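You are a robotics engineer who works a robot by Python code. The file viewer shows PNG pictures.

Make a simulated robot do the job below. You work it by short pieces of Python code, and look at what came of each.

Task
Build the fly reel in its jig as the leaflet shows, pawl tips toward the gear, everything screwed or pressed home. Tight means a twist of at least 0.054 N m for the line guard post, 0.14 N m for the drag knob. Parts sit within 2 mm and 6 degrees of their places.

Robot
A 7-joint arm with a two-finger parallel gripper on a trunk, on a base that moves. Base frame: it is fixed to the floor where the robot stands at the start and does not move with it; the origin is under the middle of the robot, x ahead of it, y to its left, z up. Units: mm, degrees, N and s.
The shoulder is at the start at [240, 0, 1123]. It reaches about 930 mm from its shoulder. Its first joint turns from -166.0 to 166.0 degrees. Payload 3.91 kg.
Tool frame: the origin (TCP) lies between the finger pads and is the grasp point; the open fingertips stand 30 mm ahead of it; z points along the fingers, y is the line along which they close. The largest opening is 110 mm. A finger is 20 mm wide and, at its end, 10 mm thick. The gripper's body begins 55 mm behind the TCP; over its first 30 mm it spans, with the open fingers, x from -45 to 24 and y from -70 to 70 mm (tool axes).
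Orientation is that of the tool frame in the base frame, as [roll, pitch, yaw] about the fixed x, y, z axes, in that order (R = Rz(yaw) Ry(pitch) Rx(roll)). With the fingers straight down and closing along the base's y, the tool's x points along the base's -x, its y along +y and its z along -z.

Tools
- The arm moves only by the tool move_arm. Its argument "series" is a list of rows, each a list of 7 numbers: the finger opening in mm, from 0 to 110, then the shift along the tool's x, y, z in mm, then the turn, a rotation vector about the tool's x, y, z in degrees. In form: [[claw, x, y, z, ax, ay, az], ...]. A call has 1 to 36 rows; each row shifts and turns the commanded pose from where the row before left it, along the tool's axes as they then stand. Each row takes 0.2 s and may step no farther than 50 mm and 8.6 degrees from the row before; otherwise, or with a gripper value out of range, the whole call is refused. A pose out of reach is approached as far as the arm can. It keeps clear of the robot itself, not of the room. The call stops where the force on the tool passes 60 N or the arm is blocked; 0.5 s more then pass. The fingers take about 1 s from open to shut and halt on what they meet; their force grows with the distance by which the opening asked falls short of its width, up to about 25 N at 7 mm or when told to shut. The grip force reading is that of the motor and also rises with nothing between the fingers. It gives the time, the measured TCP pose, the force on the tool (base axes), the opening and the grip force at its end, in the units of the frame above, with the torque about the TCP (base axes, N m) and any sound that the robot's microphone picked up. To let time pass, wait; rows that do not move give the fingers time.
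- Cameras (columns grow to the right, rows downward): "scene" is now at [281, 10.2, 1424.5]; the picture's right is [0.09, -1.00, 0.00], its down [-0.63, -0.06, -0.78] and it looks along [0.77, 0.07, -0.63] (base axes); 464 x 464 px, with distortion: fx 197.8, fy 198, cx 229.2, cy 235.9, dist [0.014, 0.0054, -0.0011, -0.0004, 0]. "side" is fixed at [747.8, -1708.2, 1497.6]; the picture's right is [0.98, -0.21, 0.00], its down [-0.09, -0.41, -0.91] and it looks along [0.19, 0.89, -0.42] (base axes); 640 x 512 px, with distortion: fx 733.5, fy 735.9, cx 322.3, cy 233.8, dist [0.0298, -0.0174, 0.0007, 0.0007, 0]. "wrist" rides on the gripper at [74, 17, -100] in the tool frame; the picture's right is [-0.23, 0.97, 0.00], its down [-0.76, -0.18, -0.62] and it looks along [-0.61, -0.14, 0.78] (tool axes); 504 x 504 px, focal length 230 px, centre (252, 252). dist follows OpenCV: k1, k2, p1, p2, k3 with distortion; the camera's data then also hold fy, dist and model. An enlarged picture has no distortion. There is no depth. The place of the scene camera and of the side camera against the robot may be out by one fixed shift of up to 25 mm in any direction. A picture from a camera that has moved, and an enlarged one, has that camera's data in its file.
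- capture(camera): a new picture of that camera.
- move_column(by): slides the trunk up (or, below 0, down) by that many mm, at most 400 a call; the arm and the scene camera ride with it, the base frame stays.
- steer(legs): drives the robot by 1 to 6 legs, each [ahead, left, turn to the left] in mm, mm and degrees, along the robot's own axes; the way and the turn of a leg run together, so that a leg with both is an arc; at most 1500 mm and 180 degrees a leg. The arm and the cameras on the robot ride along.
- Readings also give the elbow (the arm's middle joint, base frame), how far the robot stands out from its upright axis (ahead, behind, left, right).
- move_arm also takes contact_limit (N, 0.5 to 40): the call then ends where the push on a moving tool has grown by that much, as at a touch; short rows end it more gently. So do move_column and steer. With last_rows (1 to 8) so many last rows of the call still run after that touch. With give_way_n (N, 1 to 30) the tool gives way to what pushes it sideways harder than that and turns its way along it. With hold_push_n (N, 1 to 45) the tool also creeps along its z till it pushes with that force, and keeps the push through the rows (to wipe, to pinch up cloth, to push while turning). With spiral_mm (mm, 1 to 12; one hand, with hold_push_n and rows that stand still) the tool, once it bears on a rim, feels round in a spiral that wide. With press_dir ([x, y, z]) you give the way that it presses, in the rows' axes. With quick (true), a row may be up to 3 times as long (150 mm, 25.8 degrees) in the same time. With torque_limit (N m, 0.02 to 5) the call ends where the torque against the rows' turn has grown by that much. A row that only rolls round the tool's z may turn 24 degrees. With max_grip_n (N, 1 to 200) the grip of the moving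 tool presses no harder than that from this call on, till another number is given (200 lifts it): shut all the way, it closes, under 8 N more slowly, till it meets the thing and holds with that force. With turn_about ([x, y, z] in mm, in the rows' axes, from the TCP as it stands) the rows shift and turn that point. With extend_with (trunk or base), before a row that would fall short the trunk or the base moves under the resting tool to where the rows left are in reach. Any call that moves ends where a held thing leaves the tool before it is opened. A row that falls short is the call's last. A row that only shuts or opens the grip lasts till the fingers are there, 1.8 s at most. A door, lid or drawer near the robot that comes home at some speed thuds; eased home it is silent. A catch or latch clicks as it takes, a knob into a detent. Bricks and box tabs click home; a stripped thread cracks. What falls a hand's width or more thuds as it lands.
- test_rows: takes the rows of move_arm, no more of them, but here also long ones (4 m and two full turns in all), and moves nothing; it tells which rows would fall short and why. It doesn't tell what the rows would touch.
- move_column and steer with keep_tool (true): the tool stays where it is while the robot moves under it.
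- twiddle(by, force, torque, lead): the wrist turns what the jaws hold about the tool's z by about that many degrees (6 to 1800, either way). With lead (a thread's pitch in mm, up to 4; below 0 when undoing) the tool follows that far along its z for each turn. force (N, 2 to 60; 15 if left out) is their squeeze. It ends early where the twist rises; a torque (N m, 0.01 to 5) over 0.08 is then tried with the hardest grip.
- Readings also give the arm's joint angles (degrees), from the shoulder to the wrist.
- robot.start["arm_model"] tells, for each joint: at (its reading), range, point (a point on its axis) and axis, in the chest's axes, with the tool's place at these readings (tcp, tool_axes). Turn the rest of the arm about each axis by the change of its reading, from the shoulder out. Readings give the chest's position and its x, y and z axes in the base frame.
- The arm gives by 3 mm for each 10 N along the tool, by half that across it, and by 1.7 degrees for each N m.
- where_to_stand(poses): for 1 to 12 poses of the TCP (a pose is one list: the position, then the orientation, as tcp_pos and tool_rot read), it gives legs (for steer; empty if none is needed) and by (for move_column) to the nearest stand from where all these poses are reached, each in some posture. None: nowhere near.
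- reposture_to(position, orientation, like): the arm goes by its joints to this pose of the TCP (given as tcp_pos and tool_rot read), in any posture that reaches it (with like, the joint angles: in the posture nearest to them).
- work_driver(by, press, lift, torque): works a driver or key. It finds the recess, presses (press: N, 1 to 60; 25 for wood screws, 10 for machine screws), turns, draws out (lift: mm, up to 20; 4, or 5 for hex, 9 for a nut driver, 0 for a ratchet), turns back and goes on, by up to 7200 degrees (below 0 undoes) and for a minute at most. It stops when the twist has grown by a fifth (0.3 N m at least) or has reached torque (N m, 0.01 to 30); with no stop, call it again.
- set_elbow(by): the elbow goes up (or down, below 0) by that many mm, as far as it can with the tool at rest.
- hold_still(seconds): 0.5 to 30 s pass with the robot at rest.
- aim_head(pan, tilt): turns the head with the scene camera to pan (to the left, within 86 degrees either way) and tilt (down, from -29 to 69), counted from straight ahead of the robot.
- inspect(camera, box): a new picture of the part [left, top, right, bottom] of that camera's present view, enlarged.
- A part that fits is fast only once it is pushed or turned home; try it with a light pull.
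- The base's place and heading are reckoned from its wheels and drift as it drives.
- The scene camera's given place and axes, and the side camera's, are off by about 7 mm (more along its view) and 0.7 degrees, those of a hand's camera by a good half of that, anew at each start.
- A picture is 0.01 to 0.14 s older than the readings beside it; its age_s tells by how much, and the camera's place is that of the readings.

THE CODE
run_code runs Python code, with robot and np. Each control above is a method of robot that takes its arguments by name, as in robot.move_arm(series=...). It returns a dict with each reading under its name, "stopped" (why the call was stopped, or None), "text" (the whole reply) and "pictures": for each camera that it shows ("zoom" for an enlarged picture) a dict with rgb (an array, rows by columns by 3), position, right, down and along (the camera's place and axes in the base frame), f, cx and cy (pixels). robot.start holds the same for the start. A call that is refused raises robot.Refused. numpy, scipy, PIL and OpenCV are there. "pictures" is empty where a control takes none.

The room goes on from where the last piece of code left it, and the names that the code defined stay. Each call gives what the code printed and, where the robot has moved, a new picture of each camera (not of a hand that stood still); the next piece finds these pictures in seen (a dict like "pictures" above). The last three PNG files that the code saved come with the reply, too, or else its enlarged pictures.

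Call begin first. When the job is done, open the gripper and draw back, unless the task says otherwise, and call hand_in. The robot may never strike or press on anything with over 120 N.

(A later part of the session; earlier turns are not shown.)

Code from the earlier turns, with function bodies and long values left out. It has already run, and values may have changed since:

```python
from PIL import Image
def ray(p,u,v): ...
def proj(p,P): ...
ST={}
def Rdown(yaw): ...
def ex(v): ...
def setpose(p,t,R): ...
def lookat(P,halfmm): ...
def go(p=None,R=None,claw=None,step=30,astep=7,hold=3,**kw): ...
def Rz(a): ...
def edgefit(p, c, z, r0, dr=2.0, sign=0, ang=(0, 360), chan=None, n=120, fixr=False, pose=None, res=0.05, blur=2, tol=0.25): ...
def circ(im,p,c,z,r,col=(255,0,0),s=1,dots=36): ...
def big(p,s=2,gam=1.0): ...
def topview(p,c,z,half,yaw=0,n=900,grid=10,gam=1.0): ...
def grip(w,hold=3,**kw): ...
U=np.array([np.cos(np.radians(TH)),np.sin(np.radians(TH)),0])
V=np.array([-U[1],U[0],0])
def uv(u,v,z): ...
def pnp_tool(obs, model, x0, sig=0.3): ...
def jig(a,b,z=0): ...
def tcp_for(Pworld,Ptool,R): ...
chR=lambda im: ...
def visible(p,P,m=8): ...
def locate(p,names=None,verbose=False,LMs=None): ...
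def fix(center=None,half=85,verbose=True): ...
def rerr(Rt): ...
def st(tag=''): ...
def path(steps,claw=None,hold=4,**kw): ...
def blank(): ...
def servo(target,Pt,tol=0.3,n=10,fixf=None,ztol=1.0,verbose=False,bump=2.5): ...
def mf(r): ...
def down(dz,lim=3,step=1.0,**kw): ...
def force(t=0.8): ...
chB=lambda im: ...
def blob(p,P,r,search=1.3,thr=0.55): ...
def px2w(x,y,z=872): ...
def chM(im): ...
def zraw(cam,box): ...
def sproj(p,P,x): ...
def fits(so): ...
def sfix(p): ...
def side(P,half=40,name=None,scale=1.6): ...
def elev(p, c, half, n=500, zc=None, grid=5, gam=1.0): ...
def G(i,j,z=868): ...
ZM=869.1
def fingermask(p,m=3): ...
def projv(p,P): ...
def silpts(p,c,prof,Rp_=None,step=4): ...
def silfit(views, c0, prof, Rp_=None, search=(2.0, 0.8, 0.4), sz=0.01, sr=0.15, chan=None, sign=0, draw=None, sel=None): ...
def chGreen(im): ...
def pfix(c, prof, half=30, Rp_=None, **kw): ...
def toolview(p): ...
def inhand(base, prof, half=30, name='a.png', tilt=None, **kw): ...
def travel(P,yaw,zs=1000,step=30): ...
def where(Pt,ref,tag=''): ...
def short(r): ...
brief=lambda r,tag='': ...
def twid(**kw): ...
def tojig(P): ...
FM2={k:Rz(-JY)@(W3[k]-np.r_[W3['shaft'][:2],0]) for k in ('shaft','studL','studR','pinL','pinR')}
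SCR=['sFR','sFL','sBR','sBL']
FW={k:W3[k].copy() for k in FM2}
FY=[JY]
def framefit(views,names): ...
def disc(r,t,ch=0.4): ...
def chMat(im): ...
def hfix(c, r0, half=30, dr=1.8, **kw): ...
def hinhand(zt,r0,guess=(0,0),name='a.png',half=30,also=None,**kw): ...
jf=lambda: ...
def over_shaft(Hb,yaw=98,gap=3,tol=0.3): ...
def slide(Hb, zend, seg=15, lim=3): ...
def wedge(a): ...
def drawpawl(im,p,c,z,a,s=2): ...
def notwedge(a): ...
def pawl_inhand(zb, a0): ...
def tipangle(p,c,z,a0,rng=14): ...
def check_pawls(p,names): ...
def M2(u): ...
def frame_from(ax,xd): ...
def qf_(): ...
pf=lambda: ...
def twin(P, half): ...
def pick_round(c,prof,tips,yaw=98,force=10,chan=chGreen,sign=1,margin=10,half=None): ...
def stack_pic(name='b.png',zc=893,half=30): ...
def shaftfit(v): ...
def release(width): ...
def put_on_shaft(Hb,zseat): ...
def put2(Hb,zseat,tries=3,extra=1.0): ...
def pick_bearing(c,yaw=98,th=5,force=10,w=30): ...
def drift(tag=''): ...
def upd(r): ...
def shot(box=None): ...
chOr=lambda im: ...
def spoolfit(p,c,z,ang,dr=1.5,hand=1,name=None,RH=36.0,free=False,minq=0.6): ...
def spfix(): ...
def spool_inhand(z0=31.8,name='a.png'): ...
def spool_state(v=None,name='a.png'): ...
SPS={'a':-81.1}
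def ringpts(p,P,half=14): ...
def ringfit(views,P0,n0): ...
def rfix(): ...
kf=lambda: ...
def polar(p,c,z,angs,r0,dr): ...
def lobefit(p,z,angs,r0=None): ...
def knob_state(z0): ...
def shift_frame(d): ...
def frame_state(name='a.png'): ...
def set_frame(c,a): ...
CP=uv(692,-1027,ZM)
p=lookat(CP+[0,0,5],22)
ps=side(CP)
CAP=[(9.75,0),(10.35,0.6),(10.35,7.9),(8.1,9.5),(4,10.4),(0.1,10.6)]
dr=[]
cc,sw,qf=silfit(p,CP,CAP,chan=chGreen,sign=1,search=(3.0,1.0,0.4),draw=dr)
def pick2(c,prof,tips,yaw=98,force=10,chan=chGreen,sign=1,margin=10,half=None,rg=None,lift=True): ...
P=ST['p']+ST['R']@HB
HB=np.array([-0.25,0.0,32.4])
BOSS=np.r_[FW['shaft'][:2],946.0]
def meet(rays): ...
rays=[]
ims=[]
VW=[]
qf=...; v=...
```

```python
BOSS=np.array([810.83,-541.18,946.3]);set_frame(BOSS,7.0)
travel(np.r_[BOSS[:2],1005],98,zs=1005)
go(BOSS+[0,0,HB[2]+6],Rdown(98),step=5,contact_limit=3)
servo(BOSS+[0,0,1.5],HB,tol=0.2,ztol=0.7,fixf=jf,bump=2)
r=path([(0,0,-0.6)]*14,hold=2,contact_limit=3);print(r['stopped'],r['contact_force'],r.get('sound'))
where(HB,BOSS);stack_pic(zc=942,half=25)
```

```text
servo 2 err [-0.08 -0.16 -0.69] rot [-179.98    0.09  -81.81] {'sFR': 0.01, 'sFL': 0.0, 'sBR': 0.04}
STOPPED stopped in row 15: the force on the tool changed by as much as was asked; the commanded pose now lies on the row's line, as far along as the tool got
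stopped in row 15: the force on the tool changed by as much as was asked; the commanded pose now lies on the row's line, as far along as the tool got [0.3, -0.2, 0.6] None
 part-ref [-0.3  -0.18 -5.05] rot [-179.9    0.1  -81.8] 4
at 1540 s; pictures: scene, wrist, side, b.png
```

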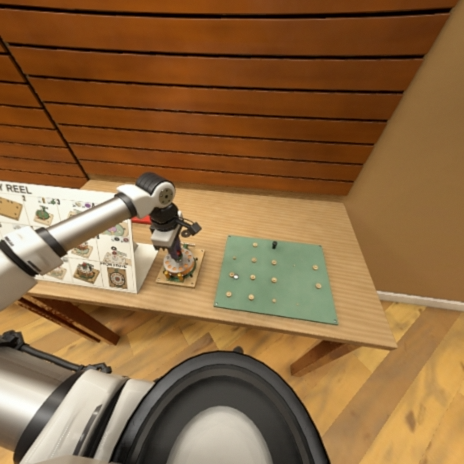

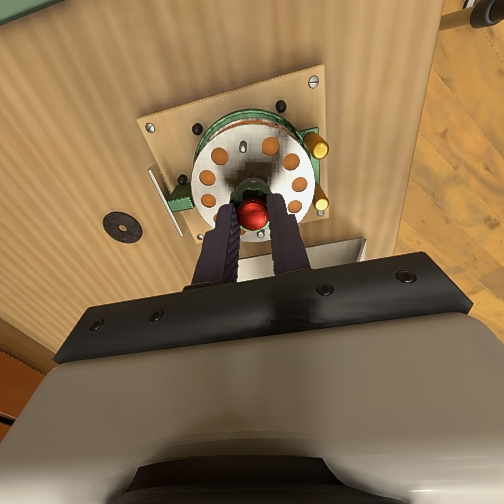

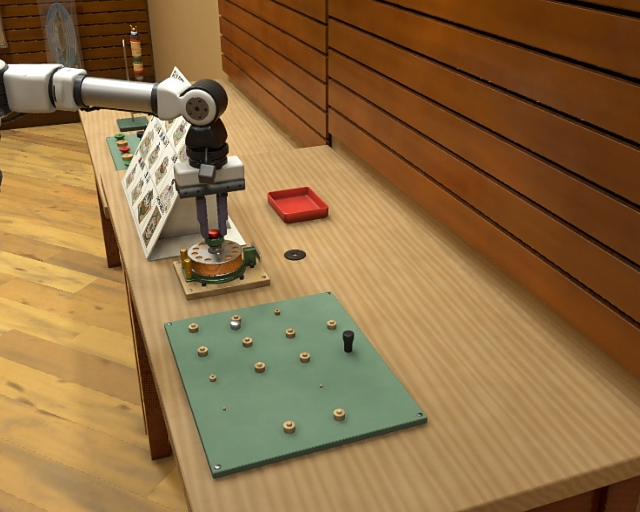

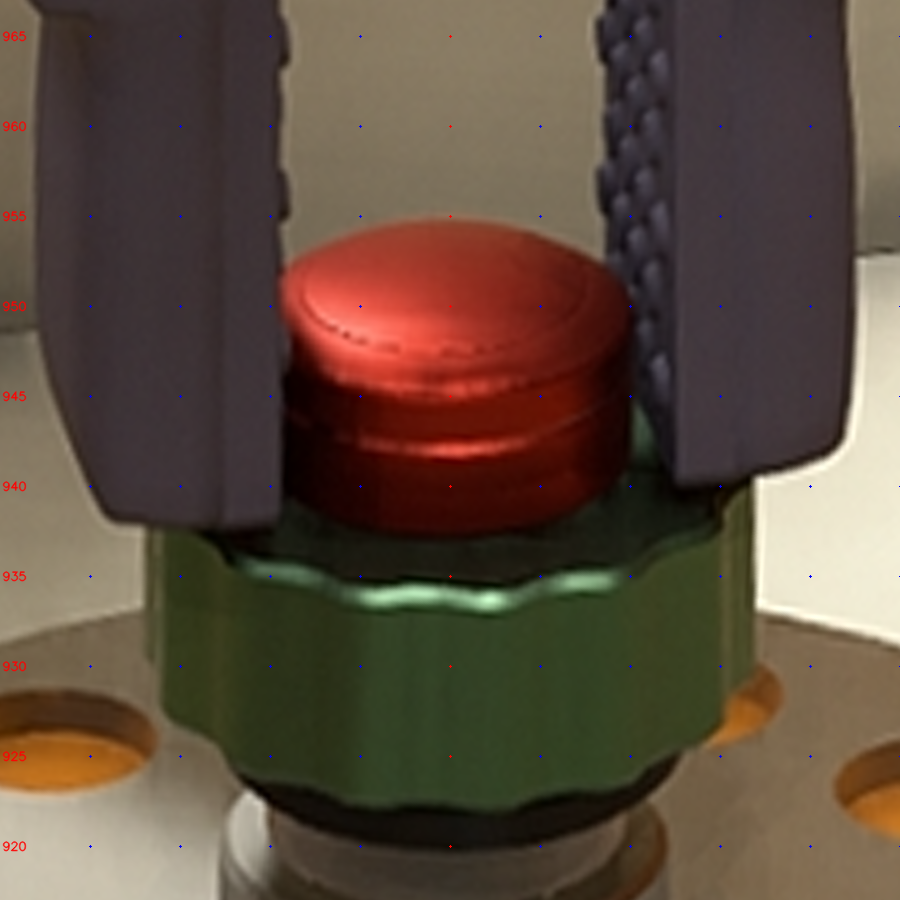

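```python
grip(0,max_grip_n=200)
for F in (8,16):
    r=path([(0,0,0)]*10,hold=0,hold_push_n=F);print(r['text'].split('joint angles')[0],r['text'].split('head pan')[1])
    where(HB,BOSS)
stack_pic(zc=942,half=25)
print(inhand(HB,CAP,20,name='a.png',chan=chGreen,sign=1))
```

```text
time_s: 1543.2
tcp_pos: [811.2, -541.4, 973.1]
tool_rot: [-179.8, 0.0, -81.7]
contact_force: [-0.2, 0.4, 9.3]
mean force: [-0.15, 0.19, 7.65]
torque: [0.01, 0.04, 0.0]
gripper_width: 20.5
finger_force: 24.9
 , tilt: [7.9, 48.0]
heard: snap
 part-ref [ 0.08  0.18 -4.93] rot [-179.8    0.   -81.7] 4
time_s: 1545.4
tcp_pos: [810.8, -541.6, 971.9]
tool_rot: [-179.6, 0.1, -81.9]
contact_force: [-0.6, 0.7, 16.2]
mean force: [-0.67, -0.17, 14.31]
torque: [-0.01, 0.08, -0.04]
gripper_width: 20.5
finger_force: 24.6
 , tilt: [7.9, 48.0]
 part-ref [-0.14  0.1  -6.67] rot [-179.7    0.1  -81.9] 2
in hand [-1.05 -0.14 32.4 ] 0.29 0.96
[-1.053 -0.138 32.4  ]
at 1545 s; pictures: scene, wrist, side, b.png, a.png
```

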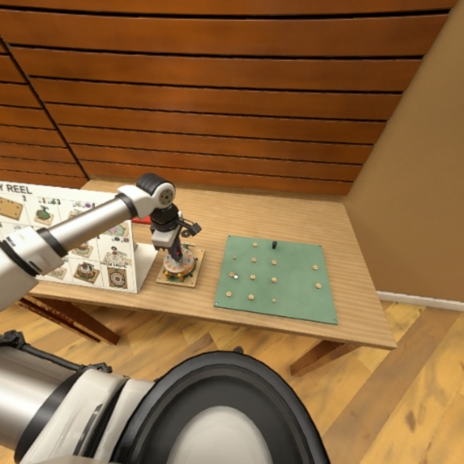

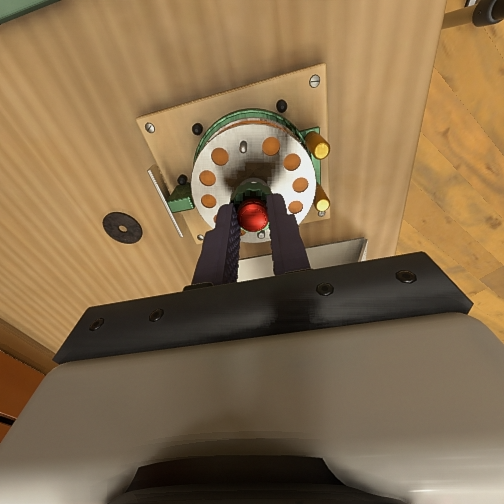

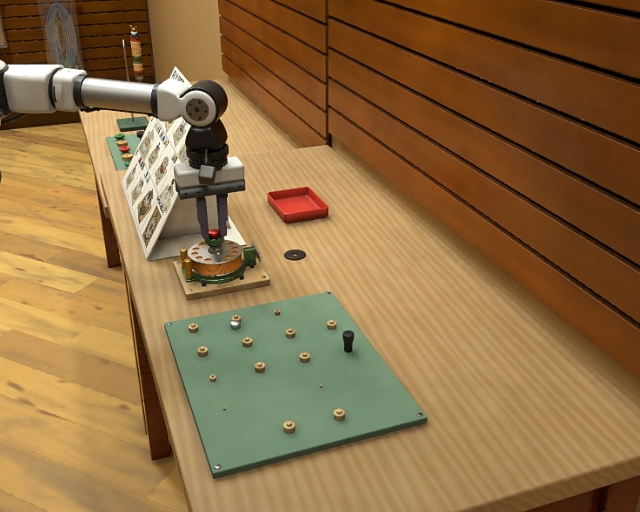

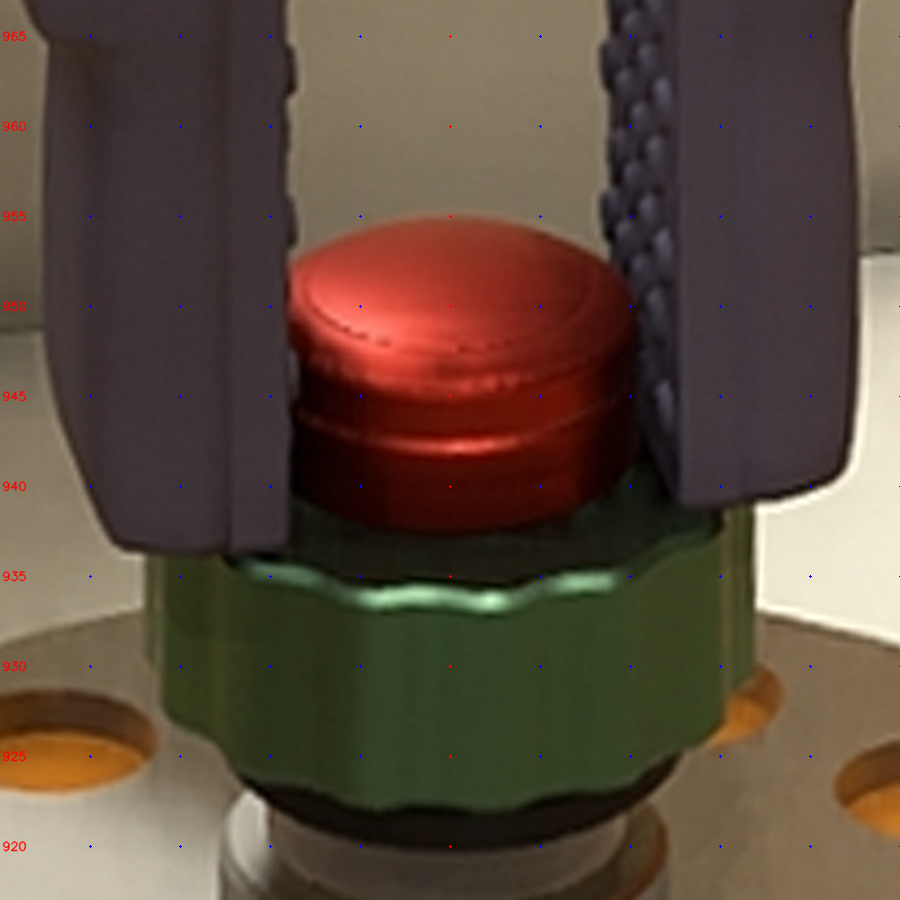

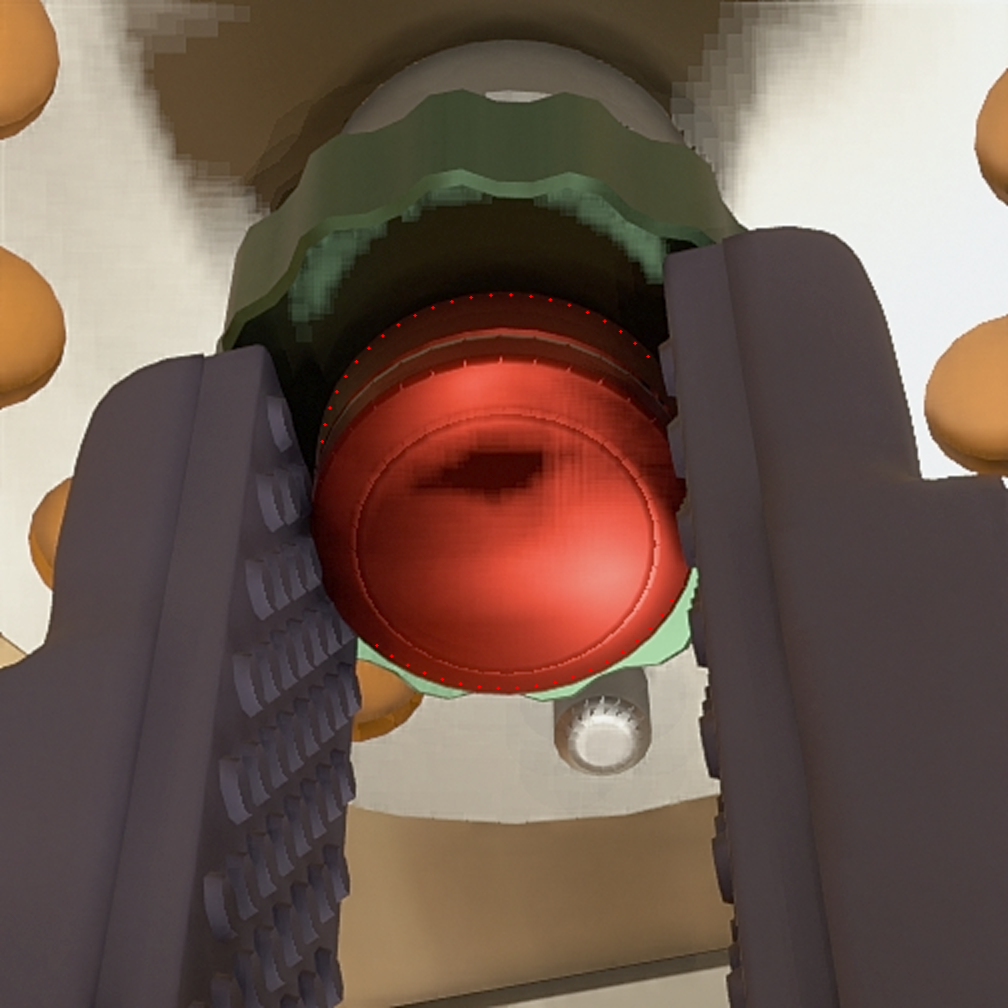

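```python
def unload_pull(target=-0.9,n=10,Hb=None,ref=None):
    r=upd(robot.hold_still(seconds=0.6));F=mf(r)[2];print('F',F)
    for i in range(n):
        if F<target: break
        d=float(np.clip((F-target)*0.3*0.7,0.5,2.5))
        r=path([(0,0,d)],hold=5);F=mf(r)[2]
        p=jf();z=(p['t']+p['R']@Hb-ref)[2];print(' up',round(d,1),'F',mf(r).round(2),'z',z.round(2),'heard' in r['text'])
        if i>0 and z>2: break
    return F
unload_pull(Hb=np.array([-0.25,0,30.8]),ref=BOSS-[0,0,5],n=7)
stack_pic(zc=942,half=25)
```

```text
F 16.09
 up 2.5 F [-0.42 -0.04 10.68] z 0.03 False
 up 2.4 F [-0.36  0.13  6.61] z 0.0 False
 up 1.6 F [ 1.   -2.56  2.34] z 0.09 False
 up 0.7 F [ 0.22 -0.59 -0.07] z 0.03 False
 up 0.5 F [ 0.19 -0.27 -0.11] z 0.02 False
 up 0.5 F [-0.27 -0.04 -2.76] z 0.11 False
at 1554 s; pictures: scene, wrist, side, b.png
```

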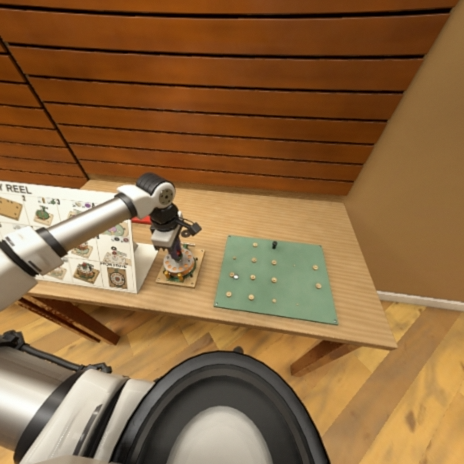

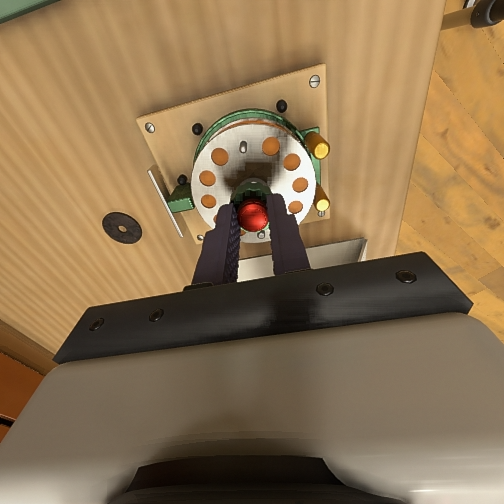

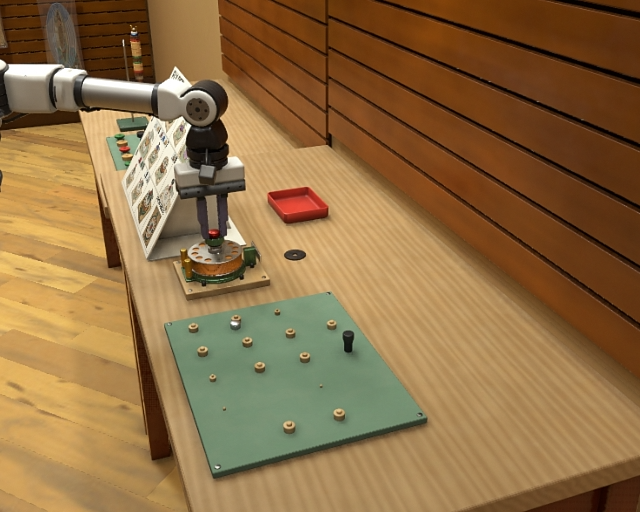

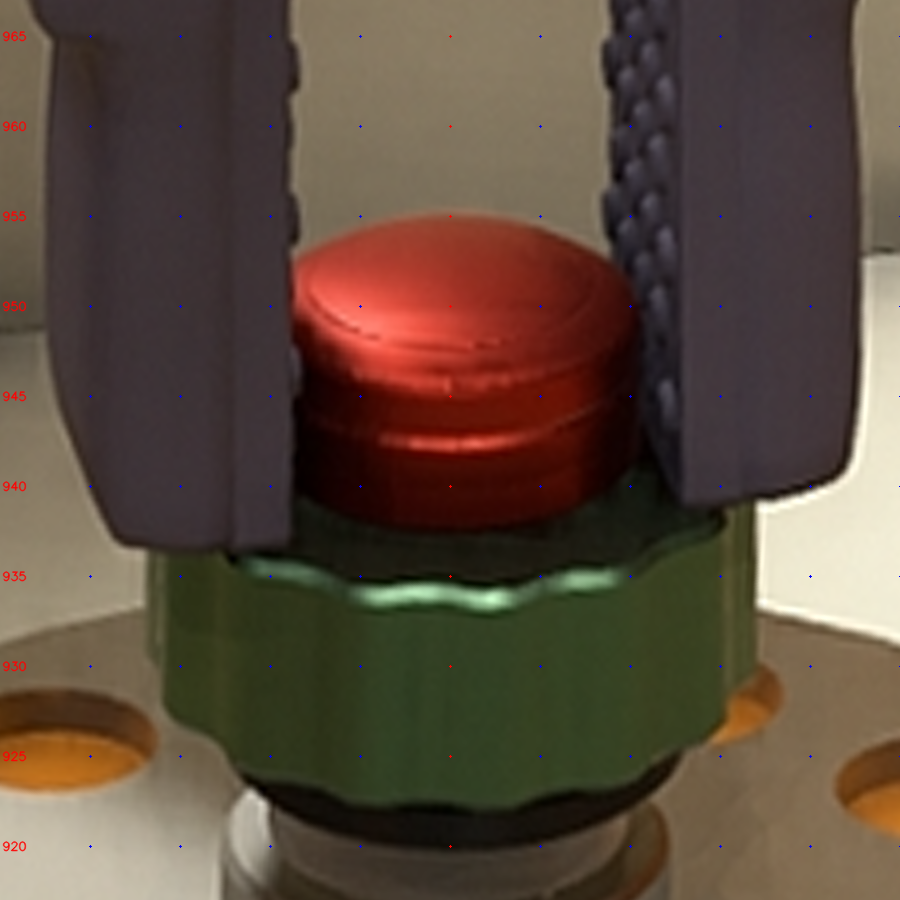

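```python
r=path([(0,0,-0.6)],hold=4);print(mf(r))
brief(grip(30));path([(0,0,4)]*8)
HN=G(3,2,ZM)
travel(HN,98,zs=1010);grip(30);go(HN+[0,0,80],Rdown(98),step=10)
p=lookat(HN+[0,0,16],26);Image.fromarray(big(p,2,0.5)).save('c.png')
ps=side(HN+[0,0,15]);Image.fromarray(elev(ps,HN+[0,0,16],25,1000,grid=1,gam=0.55)).save('b.png')
```

```text
[-0.45 -0.38 -2.91]
t 1556.5 p [812.4, -541.3, 973.3] rot [179.9, 0.0, -81.9] F [-0.1, -1.0, 0.3] T [0.05, 0.0, 0.01] w 30.2 g 0.1 ['mean force: [-0.12, 0.04, -0.96]']
at 1566 s; pictures: scene, wrist, side, c.png, b.png
```

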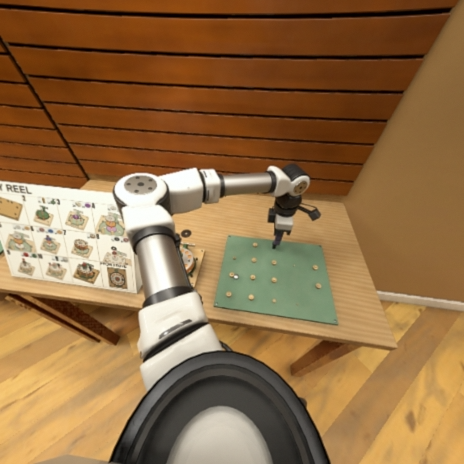

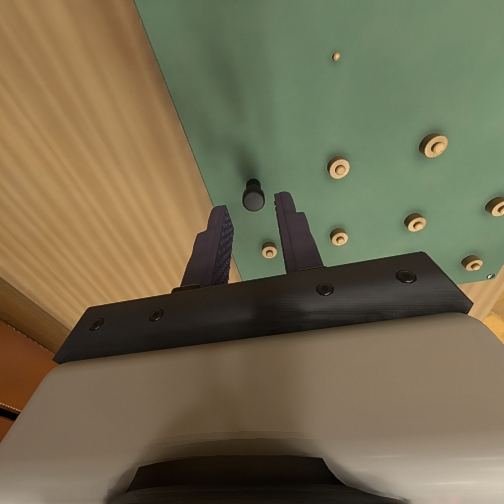

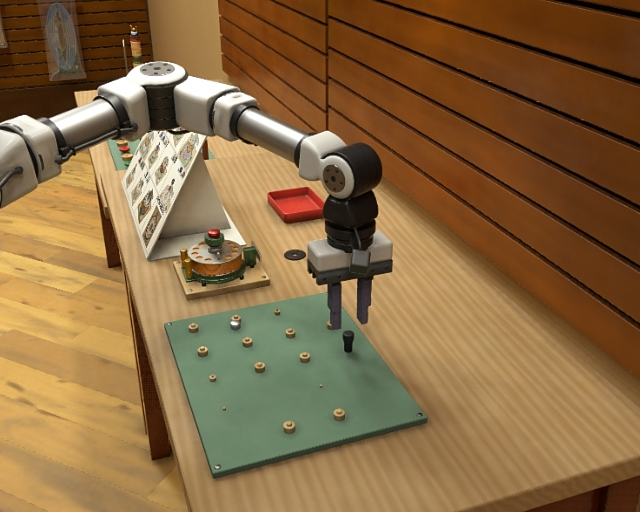

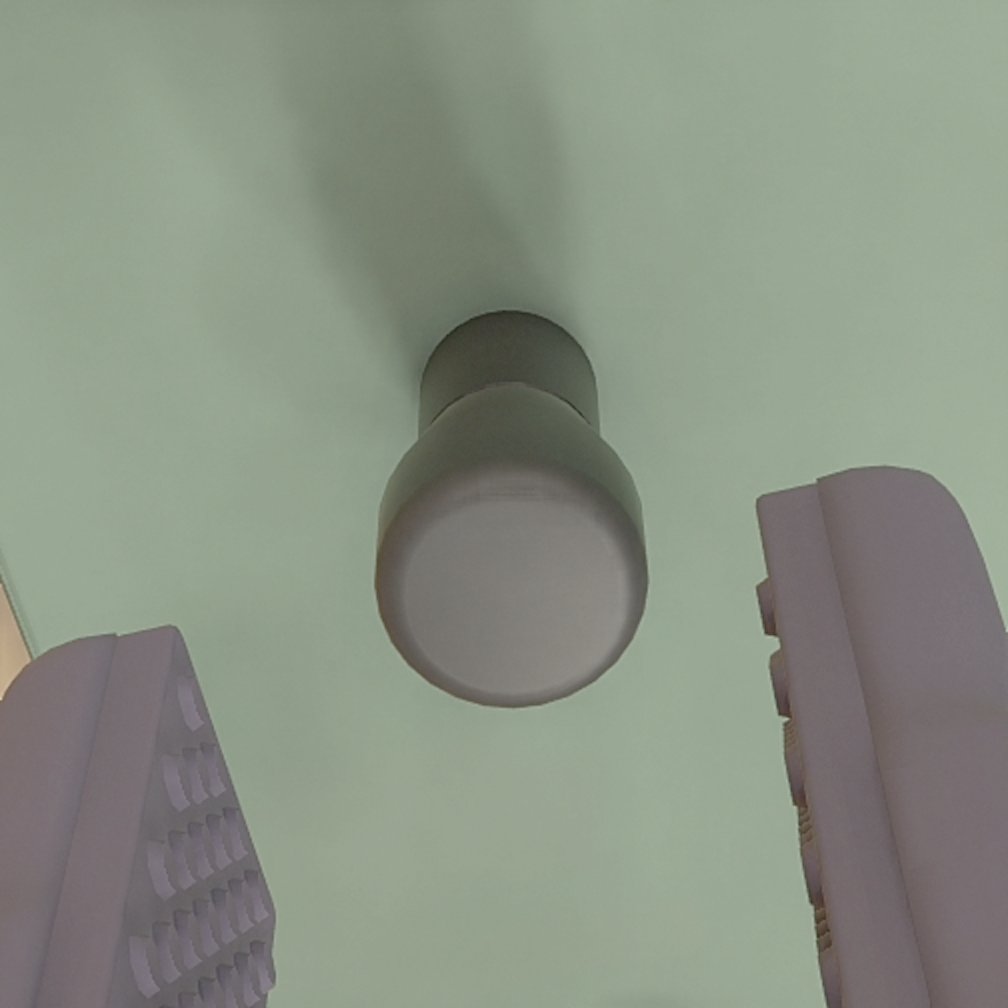

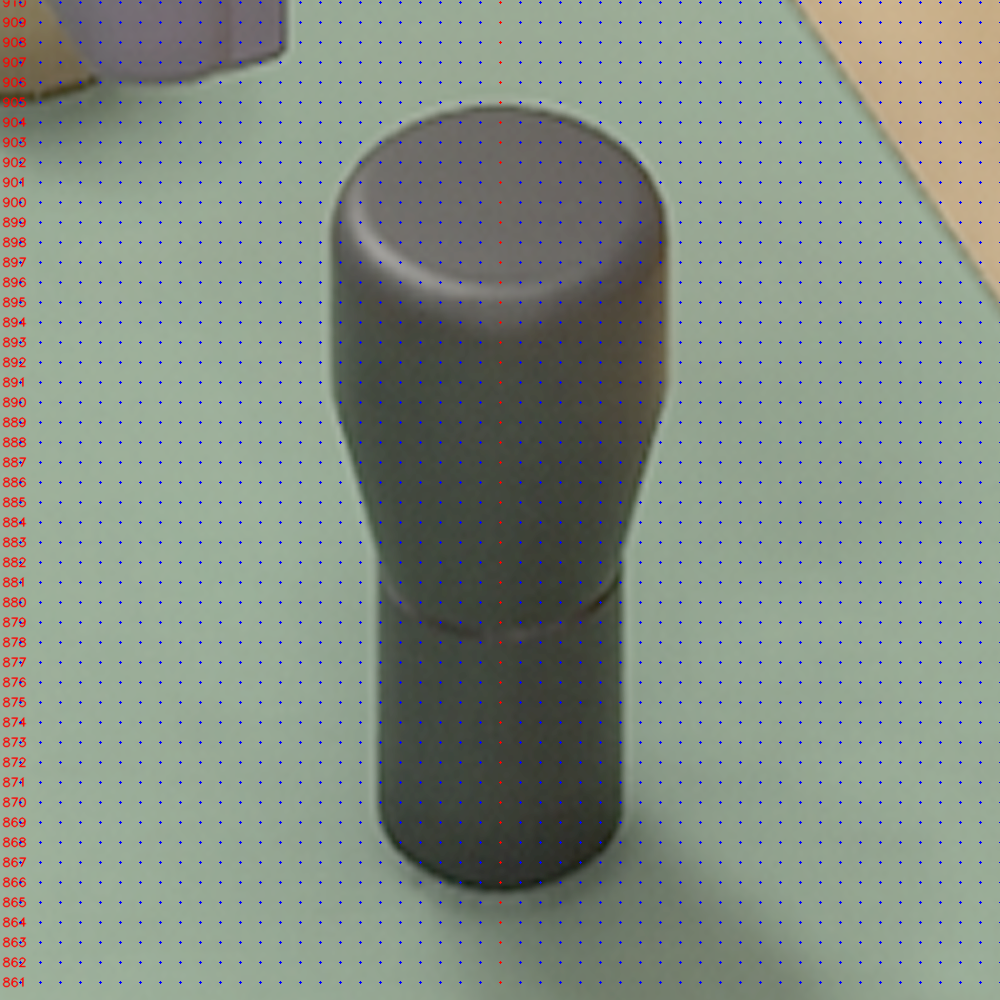

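```python
HDL=[(5.55,0),(6.1,0.6),(6.1,13),(8.35,22.5),(8.35,29.0),(7.9,30.2),(6.9,30.9)]
dr=[];cc,sw,qf=silfit(p,HN,HDL,chan=None,sign=1,search=(3.0,1.0,0.4),draw=dr);print(cc-HN,sw,qf);Image.fromarray(dr[0]).save('b.png')
HB=pick2(cc,HDL,14,force=20,chan=None,sign=1,half=26);print(HB)
P=ST['p']+ST['R']@HB;Image.fromarray(elev(side(P),P+[0,0,14],26,900,grid=2,gam=0.6)).save('c.png')
```

```text
[-0.465 -0.734  0.   ] 0.12 0.91
servo 0 err [ 0.89  0.11 -1.23] rot [-179.89   -0.2   -82.24] (0.08, 0.9)
servo 2 err [-0.14 -0.41 -0.3 ] rot [-179.99    0.09  -81.97] (0.15, 0.89)
t 1576.4 p [981.2, -831.3, 913.7] rot [-180.0, 0.1, -82.0] F [0.2, 1.2, 0.0] T [-0.01, -0.01, 0.04] w 15.5 g 18.7 ['mean force: [0.07, 0.01, 0.16]']
in hand [ 0.4   0.02 44.3 ] 0.14 0.89
[ 0.404  0.019 44.301]
at 1579 s; pictures: scene, wrist, side, b.png, a.png, c.png
```

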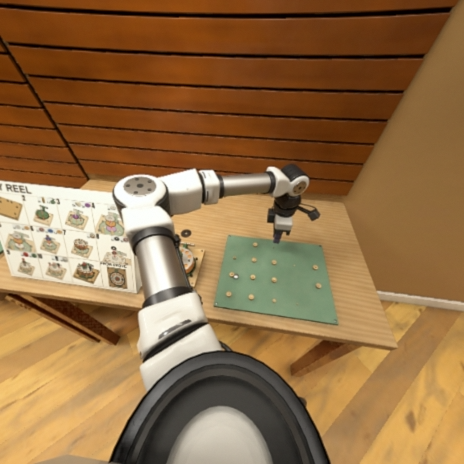

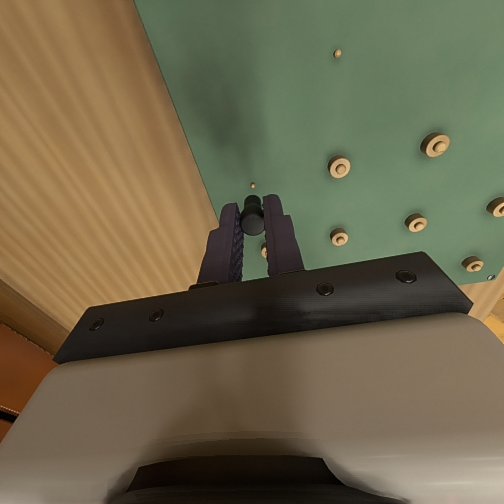

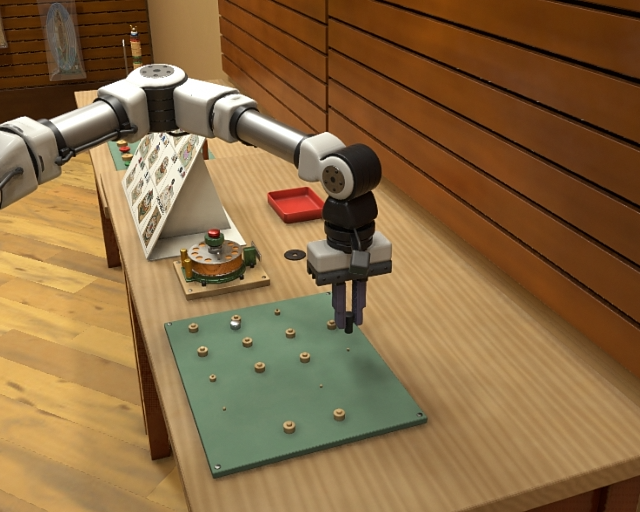

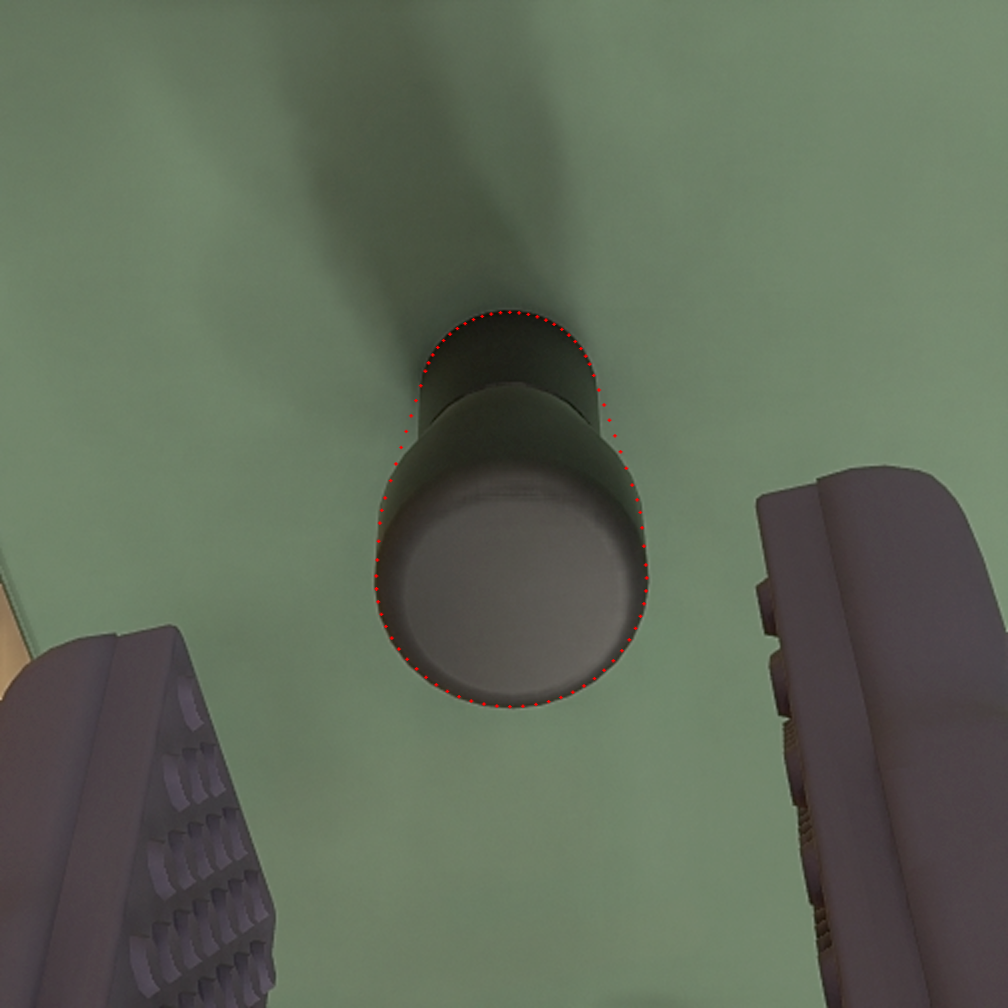

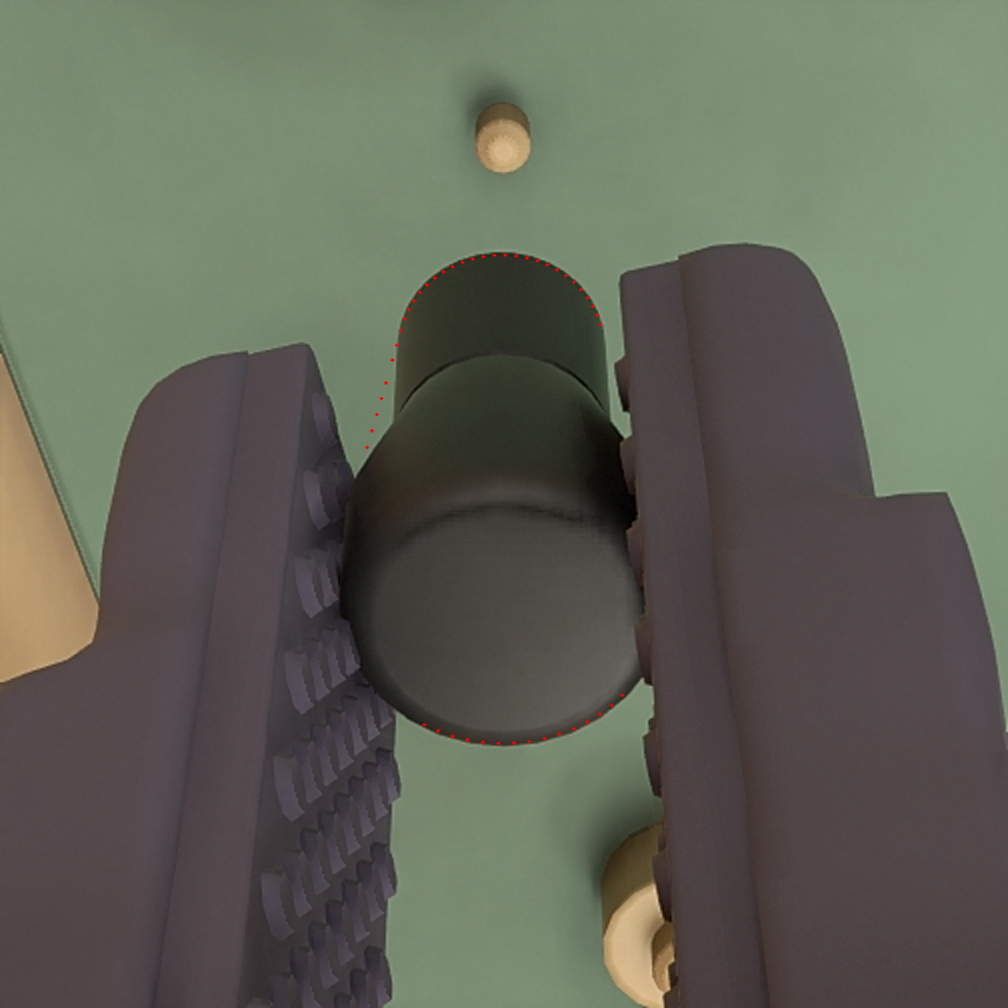

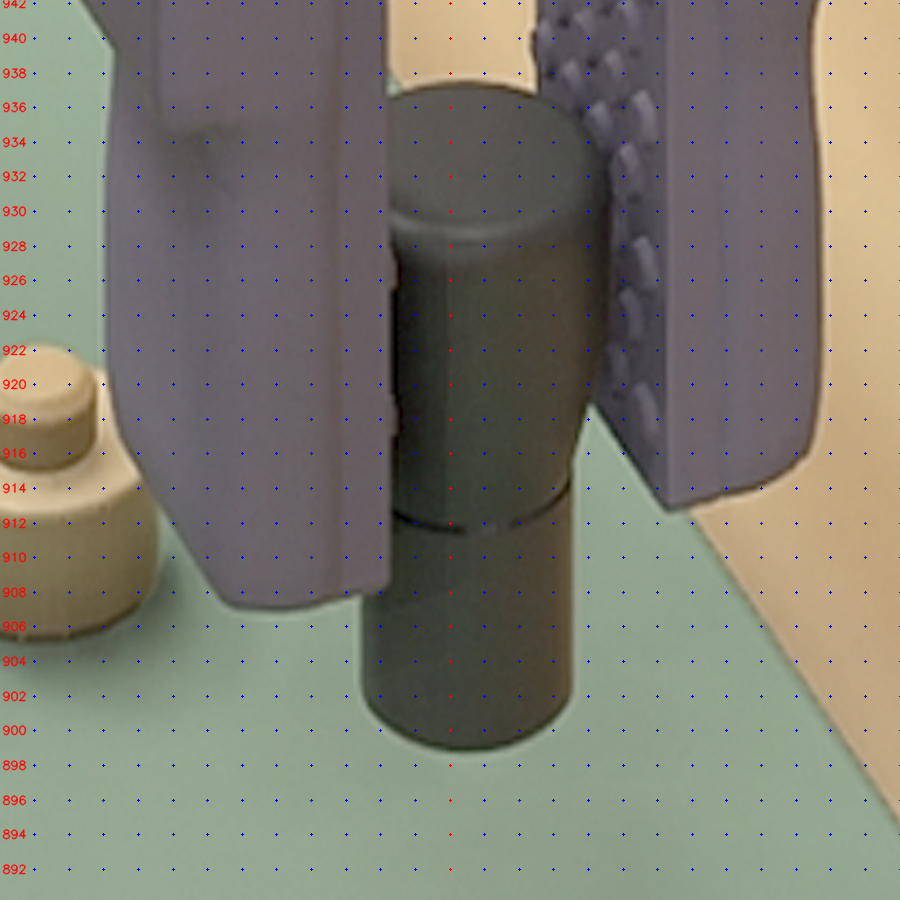

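```python
ZFL=912.1
def pins():
    a=np.radians(SPS['a']);d=np.array([np.cos(a),np.sin(a),0]);return SPS['c']+36*d,SPS['c']-36*d
travel(jig(0,-8,1022-872.3),98,zs=1022)
v=locate(lookat(jig(0,0,15),112),SCR);spool_state(v);PL,PS=pins();print(PL,PS)
q=lookat(PL+[0,0,7],16);setpose(q,v['t'],v['R'])
im=big(q,2,0.8);circ(im,q,PL,ZFL,2.5,s=2,dots=16);circ(im,q,PL,ZFL+12,2.5,s=2,dots=16,col=(0,0,255));circ(im,q,PL,ZFL+13,1.5,s=2,dots=8,col=(0,0,255));Image.fromarray(im).save('b.png')
Image.fromarray(elev(side(PL),PL+[0,0,8],14,840,grid=1)).save('c.png')
```

```text
spool off [-0.22 -0.06] z by scale 912.0 angle vs frame -1.07 (7, 0.02, 6.05) {'sFR': 0.02, 'sFL': 0.0, 'sBR': 0.04, 'sBL': 0.02}
[ 814.337 -577.046  912.1  ] [ 806.893 -505.432  912.1  ]
at 1584 s; pictures: scene, wrist, side, a.png, b.png, c.png
```

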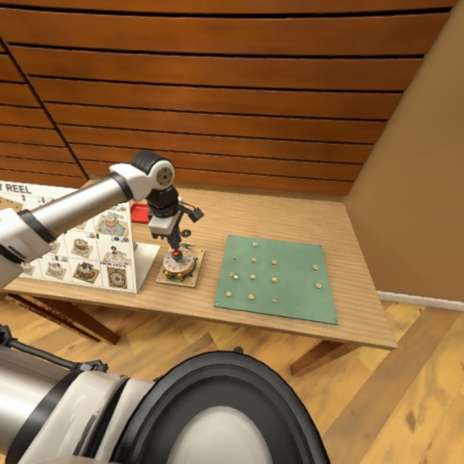

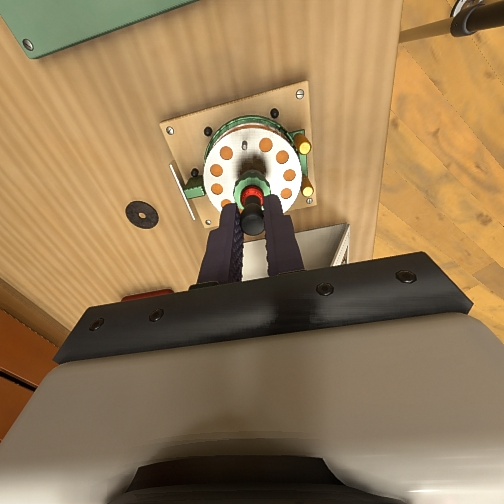

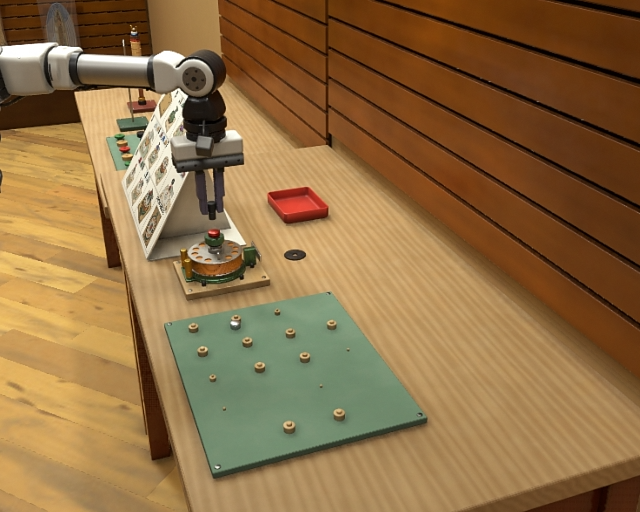

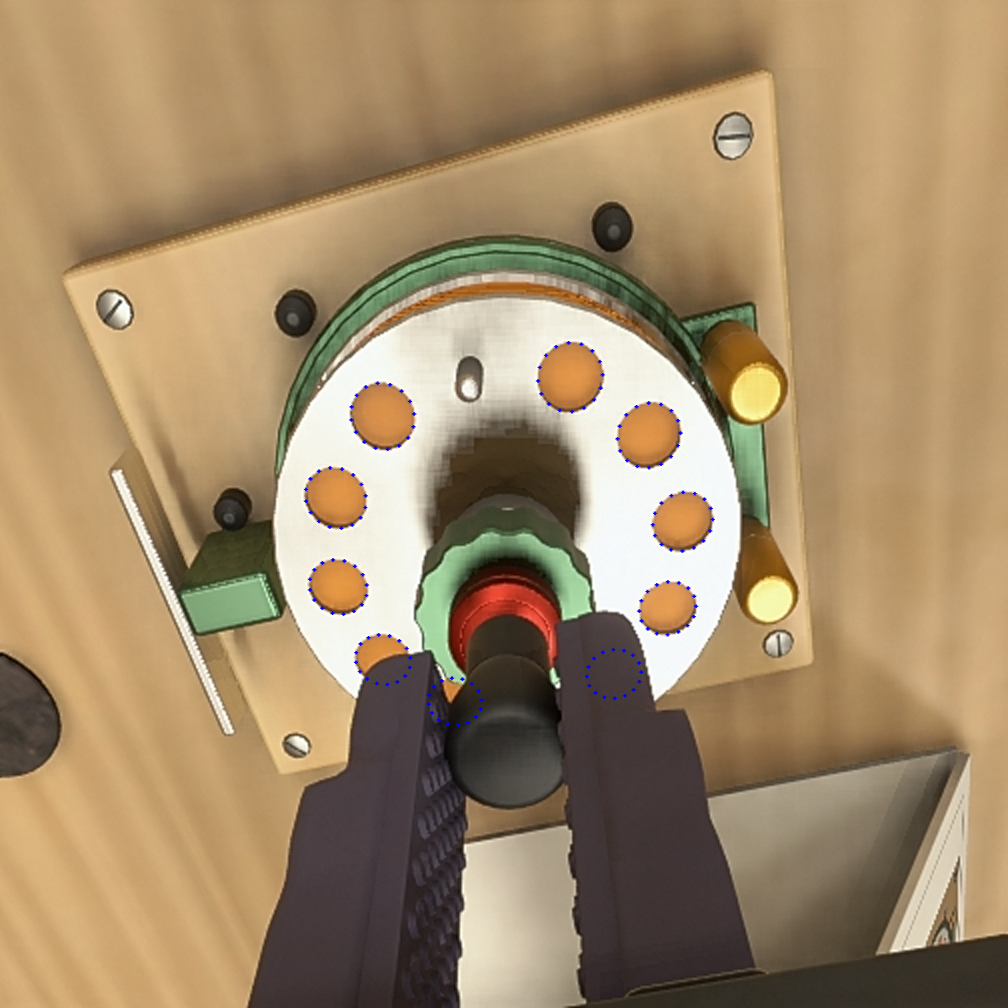

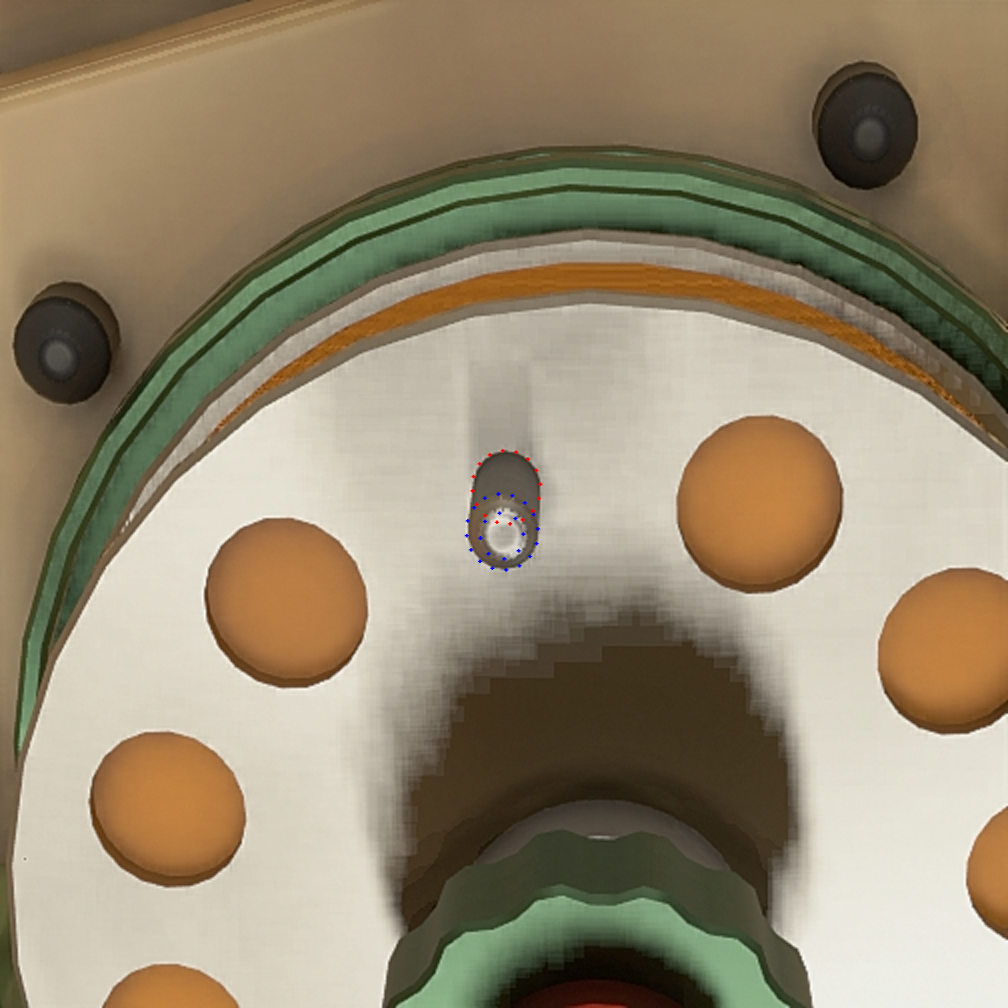

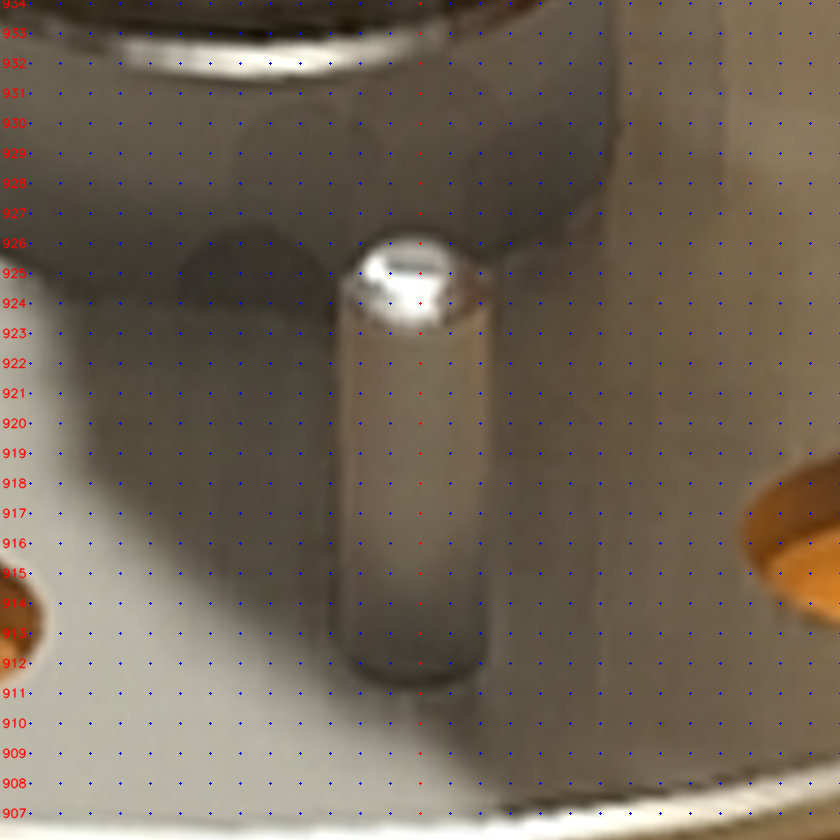

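```python
def slide_to(Hb,ref,zend,seg=5,lim=3):
    for it in range(10):
        p=jf();P=p['t']+p['R']@Hb;e=ref-P;dz=P[2]-zend
        print('  z %.1f off'%P[2],(-e[:2]).round(2),'F',mf(ST['r']).round(1),len(p['res']))
        if dz<0.6: return True
        dz=dz if dz<seg*1.3 else seg;n=int(np.ceil(dz/0.7));c=np.clip(e[:2]*0.6,-0.6,0.6)
        r=path([(c[0]/min(n,3),c[1]/min(n,3),-dz/n)]*min(n,3)+[(0,0,-dz/n)]*max(0,n-3),hold=3,contact_limit=lim)
        if 'heard' in r['text']: print('HEARD',r['text'].split('heard')[1])
        if r['stopped']:
            p=jf();P=p['t']+p['R']@Hb;print('  stop at z %.1f off'%P[2],(P-ref)[:2].round(2),r['contact_force']);return False
go(np.r_[PL[:2],1015],Rdown(98),step=10)
go(np.r_[PL[:2],932+HB[2]],Rdown(98),step=6,contact_limit=3)
servo(np.r_[PL[:2],927],HB,tol=0.2,ztol=0.7,fixf=jf,bump=2)
Image.fromarray(elev(side(PL),PL+[0,0,14],20,840,grid=1)).save('a.png')
ok=slide_to(HB,PL,ZFL-0.5)
Image.fromarray(elev(side(PL),PL+[0,0,14],24,840,grid=2)).save('c.png')
```

```text
servo 3 err [-0.04  0.04 -0.66] rot [-180.      0.09  -82.  ] {'sFR': 0.05, 'sBR': 0.04}
  z 927.7 off [ 0.06 -0.05] F [ 0.1 -0.1 -0.2] 2
  z 923.8 off [-0.37 -0.19] F [-0.3 -0.   0.2] 2
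  z 918.6 off [0.11 0.21] F [ 0.3  0.2 -0.4] 2
  z 913.7 off [-0.87  0.03] F [-0.2  0.  -0.1] 2
  z 911.5 off [0.6  0.43] F [-0.1 -0.1  0.2] 2
at 1599 s; pictures: scene, wrist, side, a.png, c.png
```

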